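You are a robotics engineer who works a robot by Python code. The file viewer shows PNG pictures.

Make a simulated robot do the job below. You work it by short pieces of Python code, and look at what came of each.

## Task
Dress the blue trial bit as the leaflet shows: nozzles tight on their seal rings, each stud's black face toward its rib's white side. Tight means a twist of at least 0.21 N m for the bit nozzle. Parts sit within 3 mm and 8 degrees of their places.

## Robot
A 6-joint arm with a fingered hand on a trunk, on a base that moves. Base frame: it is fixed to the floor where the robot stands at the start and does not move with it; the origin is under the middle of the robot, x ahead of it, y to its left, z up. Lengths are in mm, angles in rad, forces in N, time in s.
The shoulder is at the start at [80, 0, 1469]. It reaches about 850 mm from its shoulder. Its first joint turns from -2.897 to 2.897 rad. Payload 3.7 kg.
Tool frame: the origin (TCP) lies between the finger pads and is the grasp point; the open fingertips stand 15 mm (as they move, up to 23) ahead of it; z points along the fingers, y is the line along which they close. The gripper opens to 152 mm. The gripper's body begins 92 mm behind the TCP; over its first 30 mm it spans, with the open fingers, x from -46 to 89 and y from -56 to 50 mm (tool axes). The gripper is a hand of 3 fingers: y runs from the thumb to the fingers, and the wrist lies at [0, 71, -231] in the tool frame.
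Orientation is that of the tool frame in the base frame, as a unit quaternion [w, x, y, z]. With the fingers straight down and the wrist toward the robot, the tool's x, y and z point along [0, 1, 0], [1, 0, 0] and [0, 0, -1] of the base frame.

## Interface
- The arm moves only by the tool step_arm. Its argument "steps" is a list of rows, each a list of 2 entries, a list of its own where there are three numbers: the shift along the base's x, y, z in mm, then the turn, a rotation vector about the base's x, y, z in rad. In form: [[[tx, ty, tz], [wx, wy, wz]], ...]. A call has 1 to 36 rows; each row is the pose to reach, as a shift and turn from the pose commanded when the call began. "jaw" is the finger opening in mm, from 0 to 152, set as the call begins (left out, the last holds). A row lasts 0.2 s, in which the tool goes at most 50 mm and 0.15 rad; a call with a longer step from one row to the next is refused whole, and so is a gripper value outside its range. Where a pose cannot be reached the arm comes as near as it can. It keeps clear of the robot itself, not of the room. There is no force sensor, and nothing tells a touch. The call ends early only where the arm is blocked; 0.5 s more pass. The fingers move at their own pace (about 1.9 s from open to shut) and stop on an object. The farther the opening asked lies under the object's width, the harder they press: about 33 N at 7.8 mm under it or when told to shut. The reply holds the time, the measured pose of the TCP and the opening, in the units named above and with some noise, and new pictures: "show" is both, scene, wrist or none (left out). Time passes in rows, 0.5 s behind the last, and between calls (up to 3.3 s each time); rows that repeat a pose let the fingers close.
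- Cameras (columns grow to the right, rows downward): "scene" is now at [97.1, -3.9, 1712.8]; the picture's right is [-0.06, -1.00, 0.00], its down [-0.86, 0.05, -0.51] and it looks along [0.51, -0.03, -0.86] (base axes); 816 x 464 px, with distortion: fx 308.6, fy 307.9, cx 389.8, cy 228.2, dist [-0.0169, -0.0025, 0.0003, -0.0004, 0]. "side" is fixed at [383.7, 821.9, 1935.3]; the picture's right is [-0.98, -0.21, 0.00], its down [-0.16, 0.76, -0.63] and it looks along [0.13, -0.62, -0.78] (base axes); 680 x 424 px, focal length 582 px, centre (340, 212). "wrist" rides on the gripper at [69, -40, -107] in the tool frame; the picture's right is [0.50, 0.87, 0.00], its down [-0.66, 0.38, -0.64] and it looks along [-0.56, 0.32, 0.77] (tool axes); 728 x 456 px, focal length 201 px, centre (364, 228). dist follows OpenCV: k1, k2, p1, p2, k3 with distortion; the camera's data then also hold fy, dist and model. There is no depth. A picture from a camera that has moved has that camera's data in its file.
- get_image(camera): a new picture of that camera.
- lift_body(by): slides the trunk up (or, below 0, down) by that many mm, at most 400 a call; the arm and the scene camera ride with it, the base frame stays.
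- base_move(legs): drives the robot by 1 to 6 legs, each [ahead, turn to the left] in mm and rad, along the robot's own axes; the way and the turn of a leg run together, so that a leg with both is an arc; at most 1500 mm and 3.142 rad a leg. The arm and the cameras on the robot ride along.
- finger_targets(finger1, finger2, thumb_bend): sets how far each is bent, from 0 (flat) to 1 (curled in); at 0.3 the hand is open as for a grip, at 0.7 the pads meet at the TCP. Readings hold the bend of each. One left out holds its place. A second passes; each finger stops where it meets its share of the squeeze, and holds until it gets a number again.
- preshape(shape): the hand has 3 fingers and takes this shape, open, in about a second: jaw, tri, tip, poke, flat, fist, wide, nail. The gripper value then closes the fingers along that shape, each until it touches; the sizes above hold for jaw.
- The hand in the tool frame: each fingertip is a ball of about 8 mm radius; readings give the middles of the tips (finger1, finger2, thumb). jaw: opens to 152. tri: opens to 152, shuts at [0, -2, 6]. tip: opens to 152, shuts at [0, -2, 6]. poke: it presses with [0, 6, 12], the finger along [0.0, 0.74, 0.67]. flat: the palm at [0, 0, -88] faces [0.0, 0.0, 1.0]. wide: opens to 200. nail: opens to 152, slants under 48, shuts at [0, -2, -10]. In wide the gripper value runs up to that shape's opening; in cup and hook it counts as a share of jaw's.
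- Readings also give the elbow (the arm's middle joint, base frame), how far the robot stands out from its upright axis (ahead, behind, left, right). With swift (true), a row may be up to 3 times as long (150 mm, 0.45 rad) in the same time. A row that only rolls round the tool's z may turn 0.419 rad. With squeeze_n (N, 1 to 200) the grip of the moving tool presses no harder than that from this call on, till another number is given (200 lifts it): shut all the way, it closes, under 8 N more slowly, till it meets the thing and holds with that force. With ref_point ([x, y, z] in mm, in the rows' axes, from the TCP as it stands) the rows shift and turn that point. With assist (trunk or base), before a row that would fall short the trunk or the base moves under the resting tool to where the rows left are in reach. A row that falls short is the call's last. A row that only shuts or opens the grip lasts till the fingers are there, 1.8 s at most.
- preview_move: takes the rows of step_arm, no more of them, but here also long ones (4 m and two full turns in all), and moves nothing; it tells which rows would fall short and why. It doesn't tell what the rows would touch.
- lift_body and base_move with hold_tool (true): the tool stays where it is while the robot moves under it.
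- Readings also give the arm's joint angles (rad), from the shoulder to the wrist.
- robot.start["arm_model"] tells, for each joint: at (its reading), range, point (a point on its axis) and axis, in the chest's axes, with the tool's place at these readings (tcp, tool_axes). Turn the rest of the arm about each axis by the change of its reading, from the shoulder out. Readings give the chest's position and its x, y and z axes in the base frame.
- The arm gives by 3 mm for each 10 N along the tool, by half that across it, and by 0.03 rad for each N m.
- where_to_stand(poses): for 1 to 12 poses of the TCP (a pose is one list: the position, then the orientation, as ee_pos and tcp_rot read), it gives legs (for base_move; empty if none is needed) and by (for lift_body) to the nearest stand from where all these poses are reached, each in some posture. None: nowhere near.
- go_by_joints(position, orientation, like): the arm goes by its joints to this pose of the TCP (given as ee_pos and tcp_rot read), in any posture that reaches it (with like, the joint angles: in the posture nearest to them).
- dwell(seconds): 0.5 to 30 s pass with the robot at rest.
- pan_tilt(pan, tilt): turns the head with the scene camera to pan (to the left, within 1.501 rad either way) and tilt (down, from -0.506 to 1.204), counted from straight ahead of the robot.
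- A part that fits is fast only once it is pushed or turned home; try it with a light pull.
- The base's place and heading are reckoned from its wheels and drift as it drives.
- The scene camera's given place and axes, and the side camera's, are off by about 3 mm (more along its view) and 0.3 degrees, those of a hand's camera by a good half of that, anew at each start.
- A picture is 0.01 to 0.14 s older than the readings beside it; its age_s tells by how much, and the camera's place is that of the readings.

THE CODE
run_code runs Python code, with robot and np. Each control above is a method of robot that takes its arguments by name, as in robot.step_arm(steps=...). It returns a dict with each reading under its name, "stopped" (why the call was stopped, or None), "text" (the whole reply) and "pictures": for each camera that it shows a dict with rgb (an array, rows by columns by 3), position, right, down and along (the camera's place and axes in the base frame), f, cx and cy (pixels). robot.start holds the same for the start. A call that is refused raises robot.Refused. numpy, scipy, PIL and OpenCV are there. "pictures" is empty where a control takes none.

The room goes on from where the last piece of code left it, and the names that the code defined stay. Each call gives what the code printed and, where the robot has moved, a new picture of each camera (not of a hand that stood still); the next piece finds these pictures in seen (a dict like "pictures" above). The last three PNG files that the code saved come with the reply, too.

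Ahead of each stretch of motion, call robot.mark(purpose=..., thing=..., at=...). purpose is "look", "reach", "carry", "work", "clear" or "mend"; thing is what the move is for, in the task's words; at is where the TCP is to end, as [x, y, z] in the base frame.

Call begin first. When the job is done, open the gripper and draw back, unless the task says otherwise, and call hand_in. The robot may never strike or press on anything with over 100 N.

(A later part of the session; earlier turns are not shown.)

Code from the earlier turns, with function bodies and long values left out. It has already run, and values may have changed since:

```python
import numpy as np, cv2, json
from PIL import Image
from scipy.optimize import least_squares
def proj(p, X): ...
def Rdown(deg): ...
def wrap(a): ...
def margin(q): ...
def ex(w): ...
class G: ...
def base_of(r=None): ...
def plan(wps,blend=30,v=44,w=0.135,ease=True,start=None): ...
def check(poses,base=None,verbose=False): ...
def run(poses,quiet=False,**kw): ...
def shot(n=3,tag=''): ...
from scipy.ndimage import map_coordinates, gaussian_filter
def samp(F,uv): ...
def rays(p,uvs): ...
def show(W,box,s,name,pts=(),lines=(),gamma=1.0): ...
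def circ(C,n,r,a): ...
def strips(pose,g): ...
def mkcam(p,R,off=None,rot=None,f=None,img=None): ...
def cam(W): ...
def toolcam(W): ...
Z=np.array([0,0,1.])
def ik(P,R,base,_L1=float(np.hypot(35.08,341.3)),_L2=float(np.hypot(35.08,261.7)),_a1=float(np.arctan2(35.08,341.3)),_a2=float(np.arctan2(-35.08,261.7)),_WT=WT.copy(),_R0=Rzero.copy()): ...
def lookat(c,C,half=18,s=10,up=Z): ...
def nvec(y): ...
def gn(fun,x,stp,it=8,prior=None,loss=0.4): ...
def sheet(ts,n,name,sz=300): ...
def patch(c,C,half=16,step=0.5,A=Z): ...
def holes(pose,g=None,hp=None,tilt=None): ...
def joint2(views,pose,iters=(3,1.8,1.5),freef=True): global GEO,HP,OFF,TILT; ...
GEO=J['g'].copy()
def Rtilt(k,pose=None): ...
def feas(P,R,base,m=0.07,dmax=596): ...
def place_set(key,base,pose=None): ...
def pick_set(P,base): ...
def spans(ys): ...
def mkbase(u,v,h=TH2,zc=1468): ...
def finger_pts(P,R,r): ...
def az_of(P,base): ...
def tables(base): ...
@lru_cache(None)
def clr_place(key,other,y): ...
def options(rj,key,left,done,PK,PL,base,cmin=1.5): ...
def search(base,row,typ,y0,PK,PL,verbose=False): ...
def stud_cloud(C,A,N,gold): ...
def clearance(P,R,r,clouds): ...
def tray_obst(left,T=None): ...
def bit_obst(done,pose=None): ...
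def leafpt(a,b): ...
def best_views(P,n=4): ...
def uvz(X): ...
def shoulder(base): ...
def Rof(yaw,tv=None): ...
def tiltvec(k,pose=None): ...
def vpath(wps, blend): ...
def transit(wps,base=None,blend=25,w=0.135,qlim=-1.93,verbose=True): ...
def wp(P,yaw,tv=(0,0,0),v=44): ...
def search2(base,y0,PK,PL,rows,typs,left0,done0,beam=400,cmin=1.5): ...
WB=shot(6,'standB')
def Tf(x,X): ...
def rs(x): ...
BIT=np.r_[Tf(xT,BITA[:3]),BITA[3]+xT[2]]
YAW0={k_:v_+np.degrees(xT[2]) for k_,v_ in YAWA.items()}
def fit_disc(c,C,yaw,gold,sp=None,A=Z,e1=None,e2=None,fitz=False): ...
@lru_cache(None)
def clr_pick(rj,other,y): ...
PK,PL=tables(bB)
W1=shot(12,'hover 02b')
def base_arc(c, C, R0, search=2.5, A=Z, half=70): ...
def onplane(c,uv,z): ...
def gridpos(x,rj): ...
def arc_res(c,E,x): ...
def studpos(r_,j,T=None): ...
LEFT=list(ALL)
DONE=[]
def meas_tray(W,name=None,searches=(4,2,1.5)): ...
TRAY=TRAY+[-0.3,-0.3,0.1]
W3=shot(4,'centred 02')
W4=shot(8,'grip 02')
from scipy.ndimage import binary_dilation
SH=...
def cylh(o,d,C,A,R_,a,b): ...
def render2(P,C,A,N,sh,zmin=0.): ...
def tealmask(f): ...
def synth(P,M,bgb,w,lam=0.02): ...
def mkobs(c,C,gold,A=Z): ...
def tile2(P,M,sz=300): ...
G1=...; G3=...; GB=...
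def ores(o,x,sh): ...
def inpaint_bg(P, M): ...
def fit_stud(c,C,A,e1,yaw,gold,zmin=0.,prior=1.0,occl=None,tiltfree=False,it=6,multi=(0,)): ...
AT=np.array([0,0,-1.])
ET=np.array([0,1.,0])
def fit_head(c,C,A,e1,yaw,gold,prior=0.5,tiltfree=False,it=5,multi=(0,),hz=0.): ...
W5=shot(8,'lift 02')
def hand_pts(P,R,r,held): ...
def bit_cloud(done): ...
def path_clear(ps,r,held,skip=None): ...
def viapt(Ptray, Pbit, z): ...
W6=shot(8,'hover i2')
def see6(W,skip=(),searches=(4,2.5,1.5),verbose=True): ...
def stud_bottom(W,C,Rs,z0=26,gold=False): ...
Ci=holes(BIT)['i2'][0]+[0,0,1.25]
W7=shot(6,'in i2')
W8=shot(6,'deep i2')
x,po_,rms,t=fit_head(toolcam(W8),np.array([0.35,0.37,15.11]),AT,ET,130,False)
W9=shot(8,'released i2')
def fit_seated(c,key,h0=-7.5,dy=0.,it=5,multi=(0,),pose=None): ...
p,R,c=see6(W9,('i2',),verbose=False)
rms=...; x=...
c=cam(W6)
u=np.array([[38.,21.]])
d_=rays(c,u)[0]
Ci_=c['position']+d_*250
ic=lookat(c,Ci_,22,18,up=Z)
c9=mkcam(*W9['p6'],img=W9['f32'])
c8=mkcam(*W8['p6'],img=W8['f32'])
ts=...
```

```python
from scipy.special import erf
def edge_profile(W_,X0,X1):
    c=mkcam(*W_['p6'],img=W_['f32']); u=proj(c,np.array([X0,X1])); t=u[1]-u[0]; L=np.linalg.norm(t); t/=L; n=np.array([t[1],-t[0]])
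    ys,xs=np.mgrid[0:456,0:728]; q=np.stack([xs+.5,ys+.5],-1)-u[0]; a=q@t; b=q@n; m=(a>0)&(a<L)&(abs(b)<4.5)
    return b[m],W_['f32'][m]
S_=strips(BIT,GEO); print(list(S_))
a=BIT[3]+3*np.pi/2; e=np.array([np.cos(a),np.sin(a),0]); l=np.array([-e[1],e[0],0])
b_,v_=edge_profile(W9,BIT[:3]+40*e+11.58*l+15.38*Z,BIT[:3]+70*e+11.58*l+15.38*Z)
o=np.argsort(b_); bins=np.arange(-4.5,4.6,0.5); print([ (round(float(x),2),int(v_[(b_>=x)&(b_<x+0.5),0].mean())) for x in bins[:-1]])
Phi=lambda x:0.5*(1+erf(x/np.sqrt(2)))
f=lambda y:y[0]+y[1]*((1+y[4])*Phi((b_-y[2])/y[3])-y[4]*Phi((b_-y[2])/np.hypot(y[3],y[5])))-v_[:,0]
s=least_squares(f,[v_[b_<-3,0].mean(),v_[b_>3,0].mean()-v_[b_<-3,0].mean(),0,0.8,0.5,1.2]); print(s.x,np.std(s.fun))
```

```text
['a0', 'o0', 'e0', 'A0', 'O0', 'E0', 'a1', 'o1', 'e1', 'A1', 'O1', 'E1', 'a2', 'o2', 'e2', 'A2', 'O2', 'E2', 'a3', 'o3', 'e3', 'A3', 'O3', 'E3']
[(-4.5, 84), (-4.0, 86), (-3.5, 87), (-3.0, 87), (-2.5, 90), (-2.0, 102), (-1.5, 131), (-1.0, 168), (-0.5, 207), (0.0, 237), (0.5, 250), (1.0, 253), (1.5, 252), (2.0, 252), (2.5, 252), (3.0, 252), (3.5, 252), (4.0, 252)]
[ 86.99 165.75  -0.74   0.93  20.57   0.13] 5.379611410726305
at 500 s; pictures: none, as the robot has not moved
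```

```python
def render3(P,C,A,N,sh,zmin=0.):
    Rs,h1,rd,hd,xd,td,rk,h2,Rh,kk,sl=sh; F=np.array([N,np.cross(A,N),A]); o=F@(P['o']-C); d=P['d']@F.T; X_,Y_,Z_=np.eye(3)
    t1,cap1,n1=cylh(o,d,np.zeros(3),Z_,Rs,zmin,h1)
    n=np.array([np.cos(rk),0,np.sin(rk)]); D=np.array([xd,0,hd]); t3,cap3,n3=cylh(o,d,D,n,rd,-td,0)
    pl=[(np.array([-sl,kk,1.]),np.array([0,0,h2])),(np.array([-sl,-kk,1.]),np.array([0,0,h2])),(n,D-td*n),(-Z_,np.array([0,0,h1-1]))]
    Nn=np.array([p[0] for p in pl]); num=np.array([(p[1]-o)@p[0] for p in pl]); dn=d@Nn.T; dn=np.where(abs(dn)<1e-9,1e-9,dn); tt=num/dn
    aa=d[:,0]**2+d[:,1]**2+1e-12; bb=d[:,:2]@o[:2]; ds=bb*bb-aa*(o[:2]@o[:2]-Rh*Rh); sq=np.sqrt(np.maximum(ds,0))
    ti=np.c_[np.where(dn<0,tt,-np.inf),(-bb-sq)/aa]; fid=ti.argmax(1); t2=ti.max(1); t2=np.where((ds>0)&(t2<np.minimum(np.where(dn>0,tt,np.inf).min(1),(-bb+sq)/aa)),t2,np.inf)
    tm=np.minimum(np.minimum(t1,t2),t3-1e-3); hit=np.isfinite(tm); a1=hit&(t1==tm); a2=hit&(t2==tm)&~a1; a3=hit&~a1&~a2
    s1=a1&~cap1; n1=np.nan_to_num(n1); n3=np.nan_to_num(n3); rim=a3&~cap3; bk=a2&(fid==4); n2=(o+d*np.where(bk,t2,0)[:,None])/Rh
    L=[a3&cap3,rim,s1,a1&cap1,a2&(fid==0),a2&(fid==1),a2&(fid==2),bk,np.where(s1,n1[:,0],0),np.where(s1,n1[:,1],0),np.where(bk,n2[:,0],0),np.where(bk,n2[:,1],0)]
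    ang=np.arctan2(n3[:,1],n3[:,2])
    for a0 in np.radians([-75,-45,-15,15,45,75]): L.append(np.where(rim,np.clip(1-abs(ang-a0)/0.52,0,1),0))
    k=P['k']; H,Wd=P['shape']; M=np.array(L,np.float32).reshape(len(L),H//k,k,Wd//k,k).mean((2,4))
    return gaussian_filter(M,(0,0.7,0.7))
S3={'s':np.array([7.8,9.3,7.0,17.3,2.1,1.7,0.21,20.5,7.8,0.4,0.0]),'g':np.array([9.3,11,8.5,19.5,2.2,2.1,0.19,24.0,9.3,0.4,0.0])}
class Obs:
    def __init__(s,c,C,A,e1,yaw,gold,head=False,zmin=0.,prior=2.,zprior=None,tag=''):
        s.c,s.C,s.A,s.e1,s.e2,s.gold,s.head,s.zmin,s.prior,s.zprior,s.tag=c,np.array(C,float),A,e1,np.cross(A,e1),gold,head,zmin,prior,zprior,tag
        s.P=patch(c,s.C+13*A,13,1/3,A); s.x=np.array([0,0,yaw]+([0] if zprior else []),float); s.refresh()
    def pose(s,x=None):
        x=s.x if x is None else x; return s.C+x[0]*s.e1+x[1]*s.e2+(x[3]*s.A if len(x)>3 else 0),s.A,np.cos(np.radians(x[2]))*s.e1+np.sin(np.radians(x[2]))*s.e2
    def rend(s,x=None,sh=None):
        M=render3(s.P,*s.pose(x),S3['g' if s.gold else 's'] if sh is None else sh,s.zmin)
        if s.head: M[[2,3,8,9]]=0
        return M
    def refresh(s):
        M=s.rend(); cov=M[:8].sum(0); f=s.P['img']; s.bg=inpaint_bg(s.P,np.concatenate([M[:8],M[:2]*0])); front=tealmask(f)&(cov>0.92)&(f[...,1]>60)
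        s.w=(binary_dilation(cov>0.1,iterations=2)&~binary_dilation(front,iterations=2)).astype(float).ravel()
    def res(s,x,sh=None):
        M=s.rend(x,sh); n=len(M); Y=(s.P['img']/255-(1-M[:8].sum(0))[...,None]*s.bg).reshape(-1,3)*s.w[:,None]; B=M.reshape(n,-1).T*s.w[:,None]
        pr=np.zeros((n,3)); pr[:2]=0.17; pr[2:8]=np.array([.6,.47,.2]) if s.gold else 0.45; co=np.linalg.solve(B.T@B+0.2*np.eye(n),B.T@Y+0.2*pr); E=B@co-Y
        return np.r_[E.mean(1)*7,(E[:,2]-E[:,0])*12,(E[:,1]-E[:,0])*10,x[0]*s.prior,x[1]*s.prior,x[3:]*(s.zprior or 0)]
    def fit(s,rounds=3,it=4):
        for _ in range(rounds):
            s.x,rms=gn(s.res,s.x,np.array([.25,.25,2.5,.3][:len(s.x)]),it=it,loss=0.4); s.refresh()
        s.rms=rms*np.sqrt(len(s.w)/max(s.w.sum(),1)); return s
    def tile(s,sz=300):
        M=s.rend(); P=s.P; k=sz/max(P['img'].shape[:2]); a=cv2.resize(P['img'],None,fx=k,fy=k,interpolation=cv2.INTER_CUBIC); a=(255*np.clip(a/255,0,1)**0.75).astype(np.uint8).copy()
        for m,col in ((M[:8].sum(0),(0,255,0)),(M[0]+M[1],(255,0,0))):
            mm=(cv2.resize(m,None,fx=k,fy=k,interpolation=cv2.INTER_CUBIC)>0.5).astype(np.uint8); cs,_=cv2.findContours(mm,cv2.RETR_LIST,cv2.CHAIN_APPROX_NONE); cv2.drawContours(a,cs,-1,col,1)
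        return a[:sz,:sz]
def pocket_frame(key):
    C,A,_=holes(BIT)[key]; a=BIT[3]+int(key[1])*np.pi/2; return C+1.25*A,A,np.array([-np.sin(a),np.cos(a),0])
EX=np.array([1.,0,0]); OB=[]
YAW0.update({(0,0):157,(0,1):167,(0,2):188,(0,3):121,(1,0):190,(1,1):125,(1,2):135,(1,3):158,(2,0):141,(2,1):165,(2,2):167,(2,3):185})
for W_,g_,lst in ((W1,G1,[(0,2),(0,3),(1,1),(2,0),(2,2),(2,3)]),(W3,G3,[(0,2),(1,1),(2,0),(2,2),(2,3)]),(WB,GB,[(0,2),(0,3)])):
    for rj in lst: OB.append(Obs(cam(W_),g_(rj),Z,EX,YAW0[rj],rj[0]==2,head=True,tag=W_['tag']+str(rj)))
for W_ in (W4,W5,W6,W7,W8): OB.append(Obs(toolcam(W_),[0.35,0.9,15.11],AT,ET,126,False,head=True,prior=0.5,tag=W_['tag']))
C,A,e1=pocket_frame('i2'); OB.append(Obs(c9,C-6.5*A,A,e1,-7,False,head=True,prior=2,zprior=0.3,tag='seated'))
for it in range(4):
    for o in OB: o.fit(1,3)
    for ty in 'sg':
        os_=[o for o in OB if o.gold==(ty=='g')]; idx=[2,3,4,5,6,7,8,9,10]; s0=S3[ty].copy()
        def full(y): z=s0.copy(); z[idx]=y; return z
        y,rms=gn(lambda y:np.concatenate([o.res(o.x,full(y)) for o in os_]),s0[idx],np.array([.2,.3,.2,.2,.025,.4,.25,.06,.06]),it=2,loss=0.4); S3[ty]=full(y)
    print(S3['s'].round(2),S3['g'].round(2))
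for o in OB: o.fit(2,4); print(o.tag,o.x.round(1),round(o.rms,3))
sheet([o.tile() for o in OB],5,'a.png',300)
```

```text
[ 7.8   9.3   7.01 17.4   2.34  2.2   0.19 19.83  7.88  0.2  -0.09] [ 9.3  11.    8.55 19.59  2.11  2.02  0.21 23.18  9.14  0.26 -0.06]
[ 7.8   9.3   7.02 17.46  2.55  2.57  0.17 19.36  7.96  0.09 -0.12] [ 9.3  11.    8.58 19.68  2.08  1.95  0.23 22.54  9.09  0.16 -0.1 ]
[ 7.8   9.3   6.96 17.51  2.74  2.91  0.16 19.29  8.03  0.08 -0.11] [ 9.3  11.    8.6  19.73  2.09  1.94  0.24 21.96  9.06  0.1  -0.15]
[ 7.8   9.3   6.89 17.52  2.89  3.21  0.14 19.07  8.08  0.06 -0.12] [ 9.3  11.    8.61 19.77  2.11  1.98  0.25 22.    9.02  0.1  -0.15]
hover 02b(0, 2) [  0.3   0.1 183.4] 0.153
hover 02b(0, 3) [  0.2  -0.3 124. ] 0.197
hover 02b(1, 1) [ -0.    0.2 119.2] 0.154
hover 02b(2, 0) [ -0.5  -0.2 138.4] 0.219
hover 02b(2, 2) [ -0.9   0.4 175.2] 0.22
hover 02b(2, 3) [ -0.4   0.2 190. ] 0.193
centred 02(0, 2) [  0.6  -0.3 187.4] 0.127
centred 02(1, 1) [  0.7   0.2 120.8] 0.14
centred 02(2, 0) [  0.2   0.  136.9] 0.214
centred 02(2, 2) [ -0.6   0.2 178.2] 0.245
centred 02(2, 3) [  0.    0.6 195.4] 0.223
standB(0, 2) [ -0.    0.1 174.8] 0.172
standB(0, 3) [ -0.3  -0.  117.8] 0.188
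grip 02 [  0.7  -0.7 131.2] 0.166
lift 02 [  0.5  -0.9 126.1] 0.21
hover i2 [  0.3  -0.7 128.9] 0.263
in i2 [  0.5  -0.8 125.5] 0.22
deep i2 [  0.5  -0.8 125.7] 0.23
seated [ 0.1 -0.2 -9.9  0.5] 0.229
at 500 s; pictures: a.png
```

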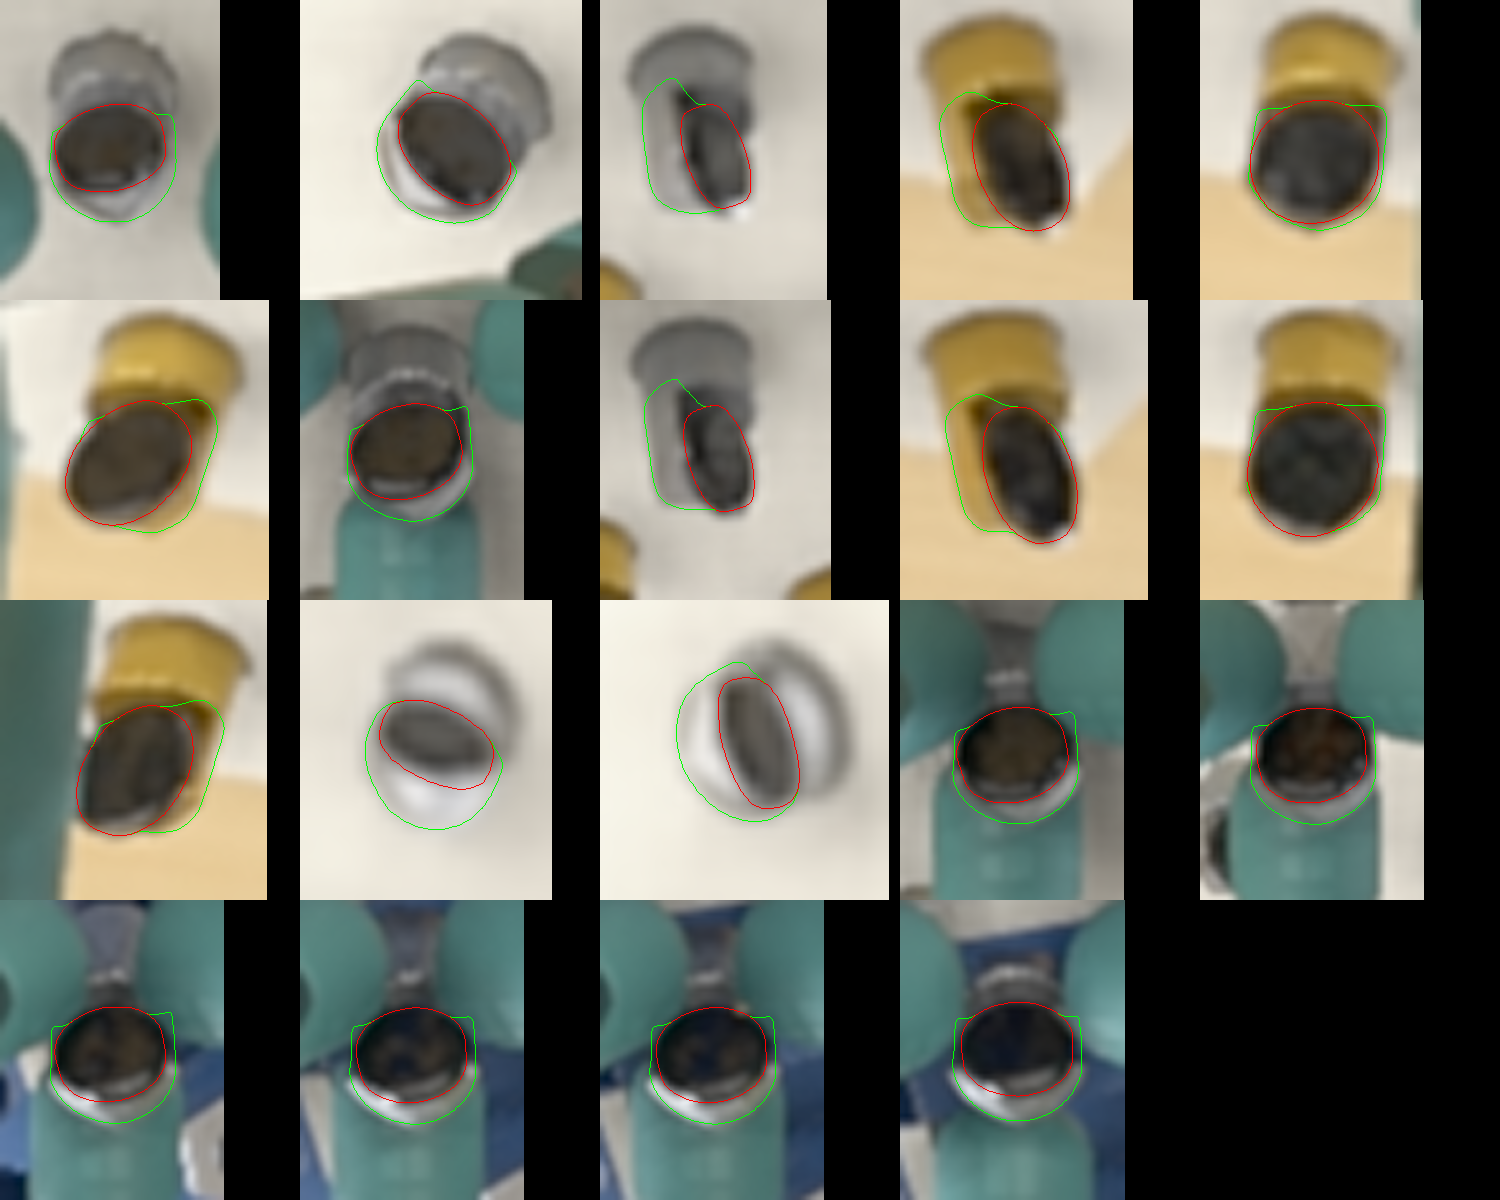

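```python
def contour_img(W_,box,s=24,ch=0):
    f=W_['f32'][box[1]:box[3],box[0]:box[2]]; a=cv2.resize(f,None,fx=s,fy=s,interpolation=cv2.INTER_CUBIC)
    g=cv2.GaussianBlur(a,(0,0),s*0.25); gx=cv2.Sobel(g,cv2.CV_32F,1,0,ksize=5); gy=cv2.Sobel(g,cv2.CV_32F,0,1,ksize=5)
    m=np.sqrt((gx**2+gy**2).sum(2))/128*s/np.sqrt(3); k=np.argmax(gx**2+gy**2,2)[...,None]; ux=np.take_along_axis(gx,k,2)[...,0]; uy=np.take_along_axis(gy,k,2)[...,0]; n=np.hypot(ux,uy)+1e-9
    ys,xs=np.mgrid[0:m.shape[0],0:m.shape[1]].astype(np.float32); A_=cv2.remap(m,xs+1.2*ux/n,ys+1.2*uy/n,cv2.INTER_LINEAR); B_=cv2.remap(m,xs-1.2*ux/n,ys-1.2*uy/n,cv2.INTER_LINEAR)
    e=(m>=A_)&(m>=B_)&(m>9); o=(255*np.clip(a/255,0,1)**0.7).astype(np.uint8); o[e]=(255,0,0); return o
Image.fromarray(np.vstack([np.hstack([contour_img(W_,b_,16) for W_,b_ in row]) for row in (((W3,(345,192,382,230)),(W4,(345,198,382,236)),(W5,(345,198,382,236))),((W6,(345,198,382,236)),(W8,(345,198,382,236)),(W9,(345,190,382,228))))])).save('a.png')
```

```text
at 500 s; pictures: a.png
```

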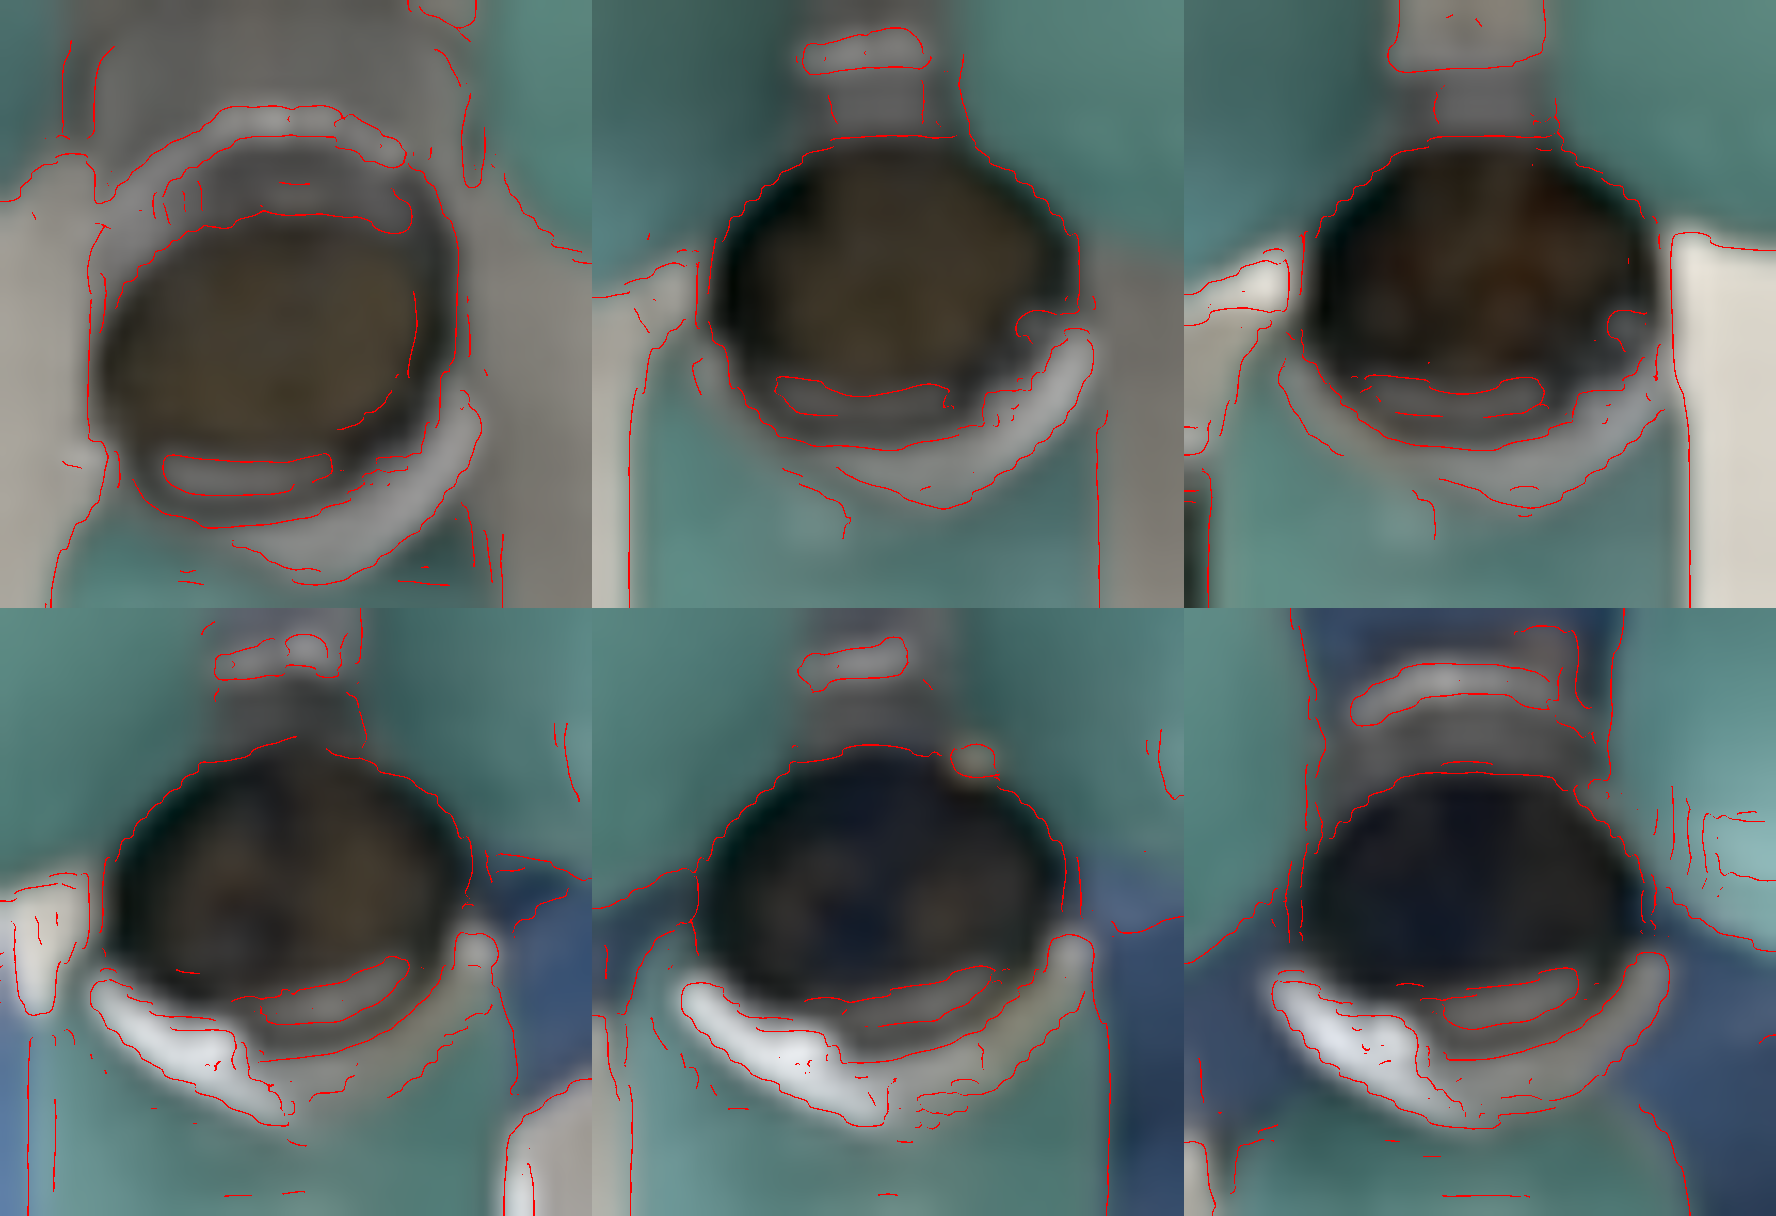

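```python
robot.mark(purpose='mend',thing='grey stud',at=[round(float(x)) for x in G.P])
r=run([(G.P,G.R)],jaw=0,squeeze_n=10)
W10=shot(6,'pinch i2'); p,R,c=see6(W10,('i2',)); print('pocket in tool',R.T@(Ci-p))
Image.fromarray(np.hstack([contour_img(W_,(340,185,387,232),16) for W_ in (W9,W10)])).save('a.png')
C,A,e1=pocket_frame('i2'); o=Obs(c,C-6.2*A,A,e1,-7,False,head=True,prior=2,zprior=0.3).fit(); print(o.x,o.rms)
```

```text
t 500.6 stop None pos [651.9, -56.5, 964.2] err [ 1.83 -1.73  0.29] rerr(deg) [-0.69 -0.22  0.22] yaw 162.3 w 11.9 zc 1468.2
   tips [[13.4, 7.7, 6.2], [-13.9, 6.4, 6.0], [0.2, -14.8, 6.5]] q [-0.675, -0.086, 0.0, 2.053, -0.375, -1.363, -2.611]
6dof: corr [ 0.09  0.11 -0.89] [-0.32  0.19 -0.14] med 0.09 n 174 334 | tool-cmd [ 0.03 -0.3   0.4 ] [-0.91 -0.18  0.21]
pocket in tool [ 0.49  0.81 16.24]
[  0.02  -0.23 -11.05   0.41] 0.2301514758585779
at 501 s; pictures: scene, wrist, side, a.png
```

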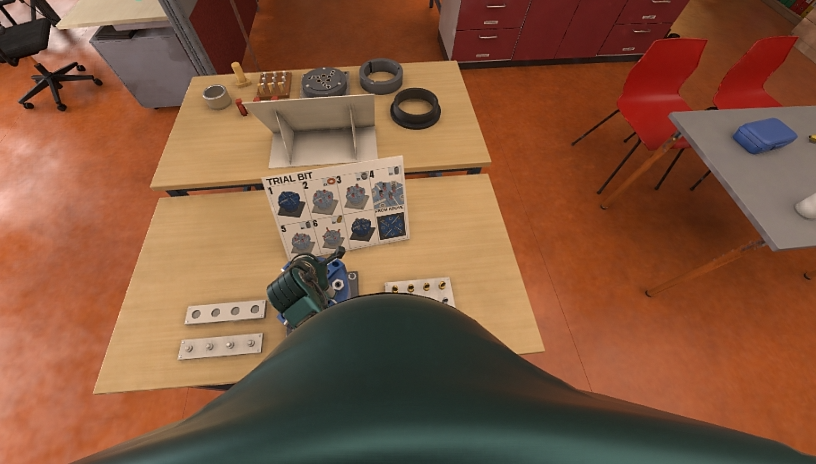

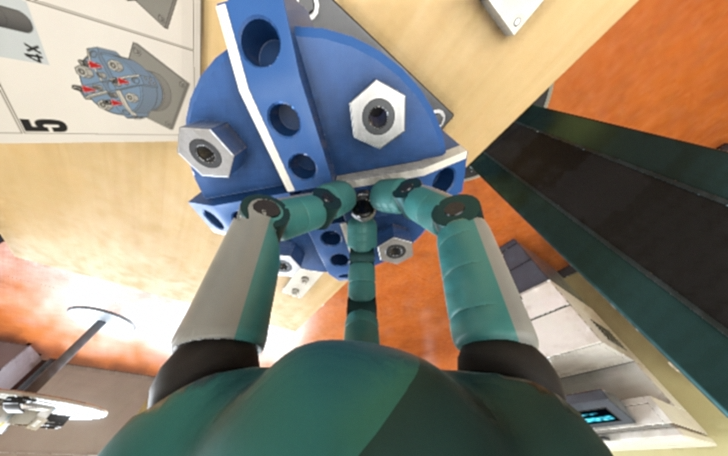

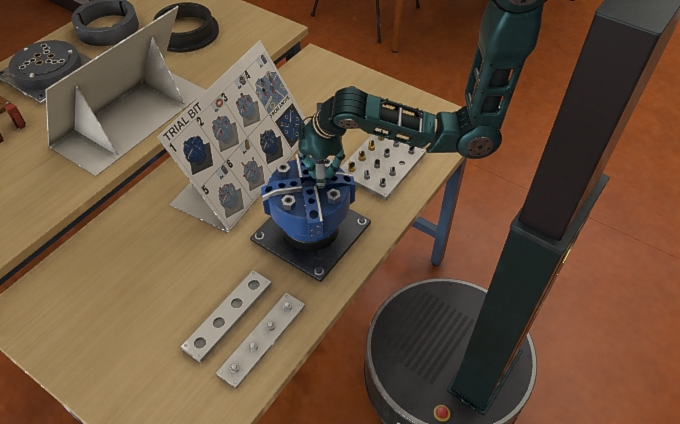

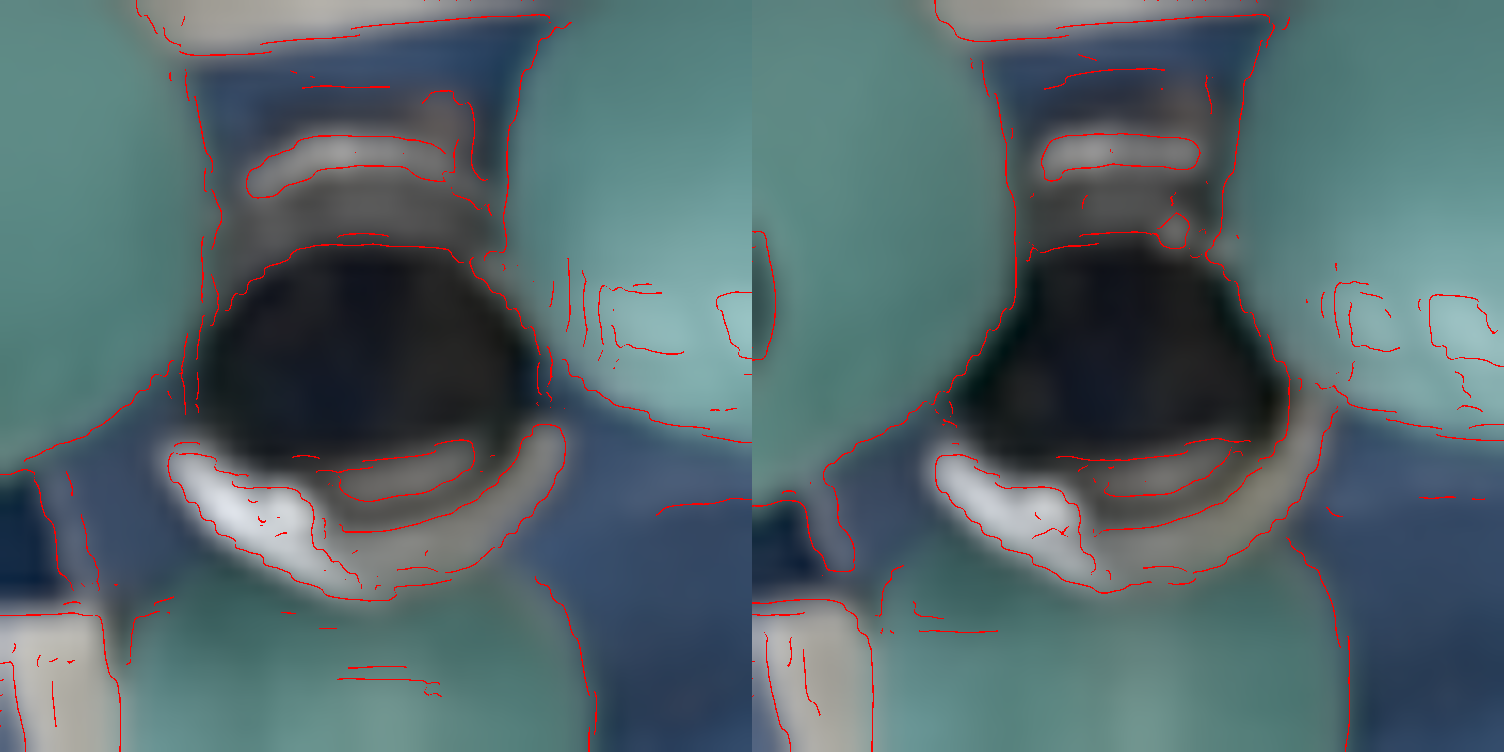

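```python
G.yaw+=8
r=run([(G.P,Rdown(G.yaw-4)),(G.P,Rdown(G.yaw))])
W11=shot(6,'turned i2'); p,R,c=see6(W11,('i2',)); print('pocket in tool',R.T@(Ci-p))
robot.mark(purpose='clear',thing='grey stud',at=[round(float(x)) for x in G.P])
r=run([(G.P,G.R)],jaw=21)
W12=shot(6,'released i2 b'); p,R,c=see6(W12,('i2',)); print('pocket in tool',R.T@(Ci-p))
Image.fromarray(np.hstack([contour_img(W_,(340,185,387,232),16) for W_ in (W11,W12)])).save('a.png')
o=Obs(c,C-6.2*A,A,e1,0,False,head=True,prior=2,zprior=0.3).fit(); print(o.x,o.rms)
```

```text
t 501.3 stop None pos [652.0, -55.2, 964.7] err [ 1.93 -0.43  0.79] rerr(deg) [-0.77 -0.5   0.15] yaw 170.3 w 13.2 zc 1468.1
   tips [[11.8, 7.5, 4.4], [-12.7, 7.2, 4.6], [-0.3, -11.6, 5.3]] q [-0.642, -0.099, 0.0, 2.063, -0.276, -1.309, -2.761]
6dof: corr [-0.85 -0.11  0.29] [-0.04 -0.03 -0.06] med 0.09 n 165 361 | tool-cmd [-0.   -0.01 -0.41] [-0.71 -0.46 -0.01]
pocket in tool [ 0.72  0.84 15.43]
t 502.6 stop None pos [651.9, -55.2, 964.3] err [ 1.83 -0.43  0.39] rerr(deg) [-0.76 -0.34  0.15] yaw 170.3 w 22.3 zc 1468.0
   tips [[15.7, 9.0, 4.8], [-16.3, 8.7, 4.8], [0.0, -16.0, 5.6]] q [-0.642, -0.099, 0.0, 2.063, -0.276, -1.309, -2.761]
6dof: corr [-0.83 -0.17  0.2 ] [-0.03  0.   -0.06] med 0.09 n 158 339 | tool-cmd [-0.1  -0.02 -0.76] [-0.69 -0.38 -0.07]
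pocket in tool [ 0.7   0.73 15.08]
[ 0.41 -0.05  0.2   0.52] 0.19249618278937664
at 503 s; pictures: scene, wrist, side, a.png
```

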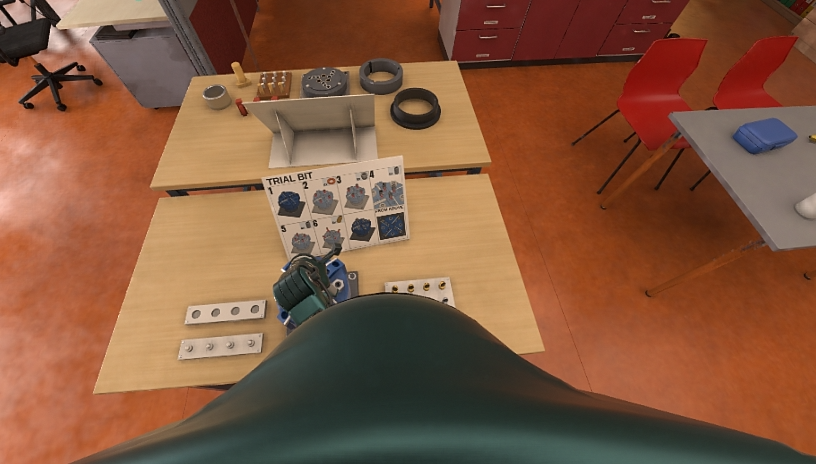

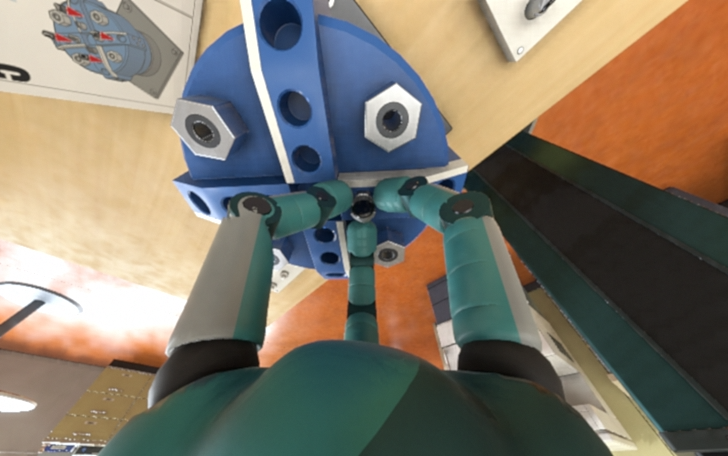

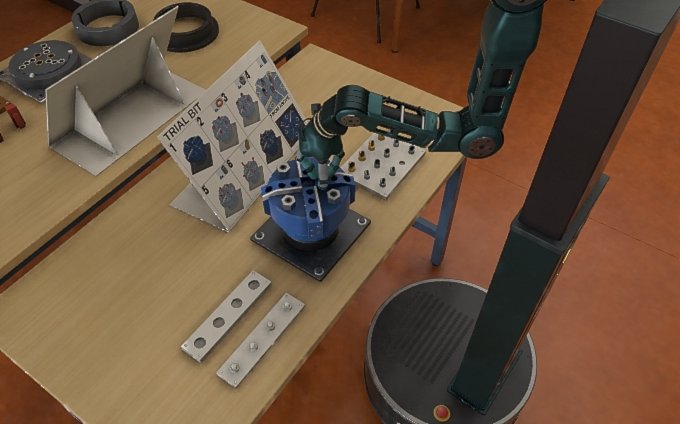

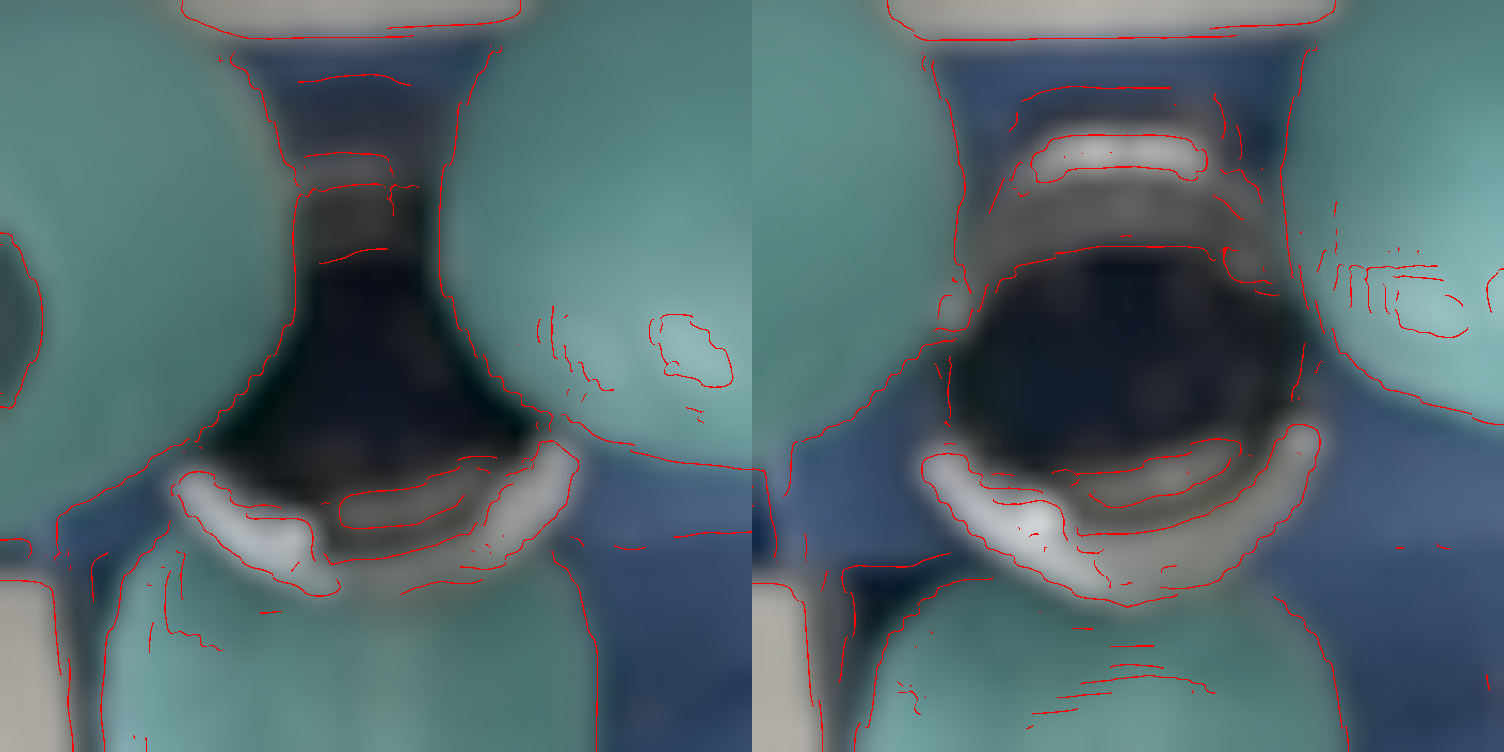

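```python
DONE.append('i2'); SEAT=-6.0
def bit_obst(done,pose=None):
    pose=BIT if pose is None else pose; H=holes(pose); return [stud_cloud(H[k][0]+(1.25+SEAT)*H[k][1],H[k][1],nvec(np.degrees(pose[3])+90*int(k[1])+90),k[0]=='g') for k in done]
TRAY=TRAY+[0.8,-0.2,0.1]
def replan(y0,rows_={'i':(0,),'m':(1,),'g':(2,)},typs='img',cm=1.5):
    clr_pick.cache_clear(); clr_place.cache_clear()
    c_,p_=search2(base_of(),y0,PK,PL,rows_,typs,list(LEFT),list(DONE),beam=3000,cmin=cm); print('cost',round(c_))
    for x in p_: print('   ',x[0],x[1],x[2],x[3],float(x[4]),float(x[5]))
    return p_
PLN=replan(170)
def go_pick(rj,yp,jaw,tv0=(0,0,0),axis=Z,dry=False,zc=1003,lift=26,f1=0.45):
    C=studpos(*rj); Ph=C+[0,0,47 if rj[0]==2 else 43]; P1=G.P+axis*lift; via=viapt(Ph,P1,max(zc,P1[2]+4))
    ps=transit([wp(G.P,G.yaw,tv0),wp(P1,G.yaw,tv0,v=18),wp(via,G.yaw+(yp-G.yaw)*f1),wp(Ph+[0,0,22],yp),wp(Ph,yp,v=20)],blend=[8,45,18])
    cl_=path_clear(ps,19,False); print('clear',cl_); print('margin',[round(float(margin(ik(p,R,base_of()))),2) for p,R in ps])
    if dry: return ps
    assert min(cl_[2:])>=3 and check(ps)>0.025
    robot.mark(purpose='reach',thing='gold stud' if rj[0]==2 else 'grey stud',at=[round(float(x)) for x in C+[0,0,17]])
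    r=run(ps,jaw=jaw); G.yaw=yp; return look_tray(rj)
TOBS=[]
def visible_stud(c,C,gold):
    if (C-c['position'])@c['along']<50: return False
    X=np.vstack([circ(C+(19 if gold else 17)*Z,Z,9,np.radians(np.arange(0,360,30))),C+[0,0,27]]); u=proj(c,X)
    if u.min()<12 or u[:,0].max()>716 or u[:,1].max()>444: return False
    v=samp(HANDMASK,u); return v.max()<0.3
def look_tray(rj):
    global HANDMASK
    W=shot(6,'hover %d%d'%rj); g_,p,R=meas_tray(W); c=cam(W); W['g']=g_; ts=[]
    f=W['f32']; HANDMASK=gaussian_filter(binary_dilation(tealmask(f),iterations=1).astype(np.float32),1)
    for x in [rj]+[x for x in LEFT if x!=rj]:
        if x!=rj and not visible_stud(c,g_(x),x[0]==2): continue
        o=Obs(c,g_(x),Z,EX,YAW0[x],x[0]==2,head=True,tag=W['tag']); o.rj=x; o.fit(2,4); TOBS.append(o); ts.append(o.tile())
        print('  ',x,'yaw %.1f (was %.0f) off'%(o.x[2],YAW0[x]),o.x[:2].round(1),'rms %.2f'%o.rms,'view %.0f'%wrap(np.degrees(np.arctan2(*(c['position']-g_(x))[1::-1]))-o.x[2]) if False else '')
    print('stud in tool',R.T@(g_(rj)-p)); sheet(ts,4,'a.png',300); return W
Wh=go_pick(PLN[0][0],PLN[0][2],22,dry=True)
```

```text
cost 2201
    (0, 1) i1 88 124 9.0 9.0
    (0, 0) i3 26 -108 4.4 9.0
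    (0, 3) i0 -106 -114 6.9 4.9
    (1, 0) m0 -68 -144 3.2 3.6
    (1, 2) m3 -142 106 7.9 4.5
    (1, 3) m2 20 156 6.0 3.6
    (1, 1) m1 88 166 9.0 4.5
    (2, 1) g1 100 138 4.7 3.1
    (2, 2) g3 32 -112 9.0 9.0
    (2, 0) g0 -120 -148 9.0 9.0
    (2, 3) g2 -218 -110 9.0 9.0
rows 14 relief 0 margin 0.23 max dq 0.14 reach 468
clear [1, 5, 14, 22, 29, 41, 49, 50, 51, 59, 72, 44, 19, 11]
margin [0.23, 0.23, 0.31, 0.32, 0.28, 0.27, 0.28, 0.34, 0.43, 0.52, 0.63, 0.75, 0.83, 0.86]
at 503 s; pictures: none, as the robot has not moved
```

```python
Wh=go_pick((0,1),90,22)
```

```text
rows 14 relief 0 margin 0.23 max dq 0.14 reach 467
clear [1, 5, 14, 22, 29, 41, 49, 51, 51, 59, 71, 44, 18, 11]
margin [0.23, 0.23, 0.3, 0.32, 0.28, 0.27, 0.28, 0.34, 0.42, 0.52, 0.63, 0.75, 0.86, 0.89]
t 505.8 stop None pos [514.1, -273.4, 817.5] err [ 0.96 -2.12 -1.2 ] rerr(deg) [-0.23  0.69  0.46] yaw 90.5 w 21.5 zc 1469.9
   tips [[15.6, 9.1, 5.9], [-16.9, 9.3, 5.6], [-0.1, -18.9, 5.8]] q [0.093, -0.222, 0.0, 1.616, -0.682, -1.117, -1.862]
tray shift [ 0.03 -1.42  0.18] rot 0.10 rms 0.13 [(0, 0), (0, 1), (0, 2), (0, 3), (1, 2), (1, 3), (2, 0), (2, 3)] | pose err [ 0.78 -1.79 -1.39] | ee err [ 0.96 -2.12 -1.2 ]
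   (0, 1) yaw 164.1 (was 167) off [0.2 0.3] rms 0.14 
   (0, 0) yaw 156.6 (was 157) off [0.1 0.4] rms 0.15 
   (0, 3) yaw 125.2 (was 121) off [ 0.1 -0.4] rms 0.33 
   (1, 3) yaw 163.1 (was 158) off [ 0.3 -0.5] rms 0.22 
   (2, 0) yaw 140.2 (was 141) off [-0.4 -0.4] rms 0.20 
   (2, 3) yaw 184.6 (was 185) off [ 0.1 -0.3] rms 0.26 
stud in tool [ 0.25  0.57 41.43]
at 506 s; pictures: scene, wrist, side, a.png
```

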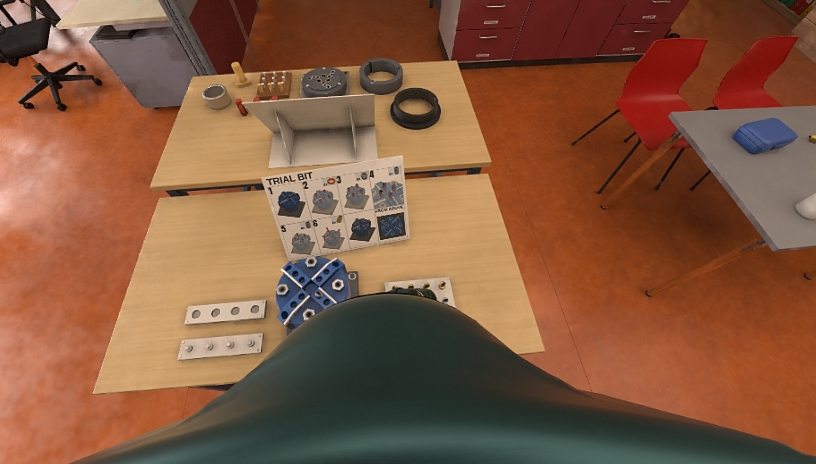

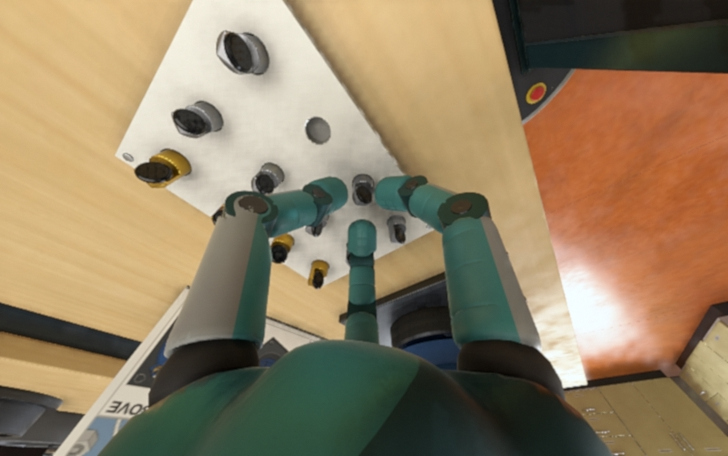

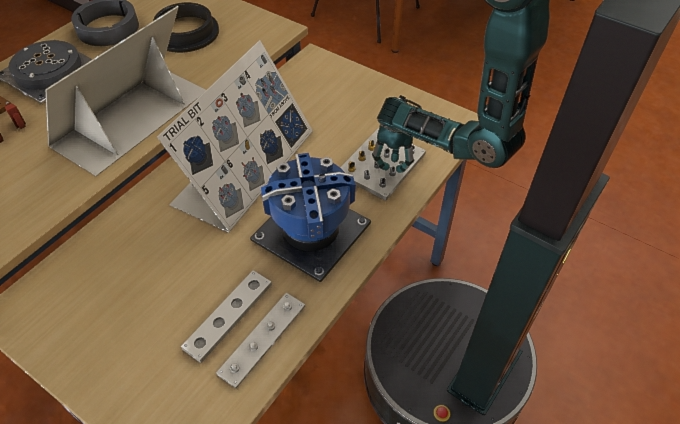

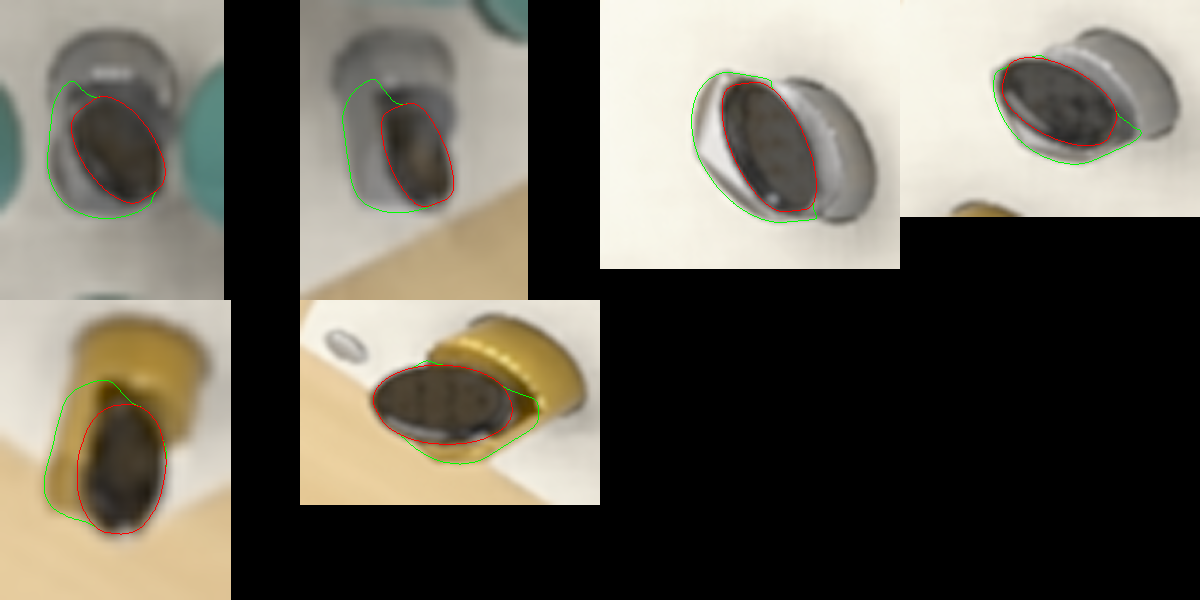

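```python
Wh2=shot(16,'hover 01 b'); c=cam(Wh2); g_=meas_tray(Wh2)[0]
ts=[lookat(c,g_(x)+[0,0,12],15,36) for x in [(0,3),(1,3),(2,3),(0,1),(0,0),(0,2)]]
sheet(ts,3,'a.png',620)
for x in [(0,3),(1,3),(2,3),(0,1),(0,0),(0,2)]:
    v=c['position']-g_(x)-[0,0,17]; print(x,'az %.0f elev %.0f dist %.0f'%(np.degrees(np.arctan2(v[1],v[0]))%360,np.degrees(np.arcsin(v[2]/np.linalg.norm(v))),np.linalg.norm(v)))
```

```text
tray shift [ 0.03 -1.42  0.19] rot 0.10 rms 0.13 [(0, 0), (0, 1), (0, 2), (0, 3), (1, 2), (1, 3), (2, 0), (2, 3)] | pose err [ 0.78 -1.79 -1.39] | ee err [ 0.96 -2.12 -1.2 ]
(0, 3) az 117 elev 65 dist 145
(1, 3) az 136 elev 51 dist 168
(2, 3) az 143 elev 41 dist 201
(0, 1) az 210 elev 60 dist 151
(0, 0) az 225 elev 48 dist 177
(0, 2) az 169 elev 70 dist 139
at 506 s; pictures: a.png
```

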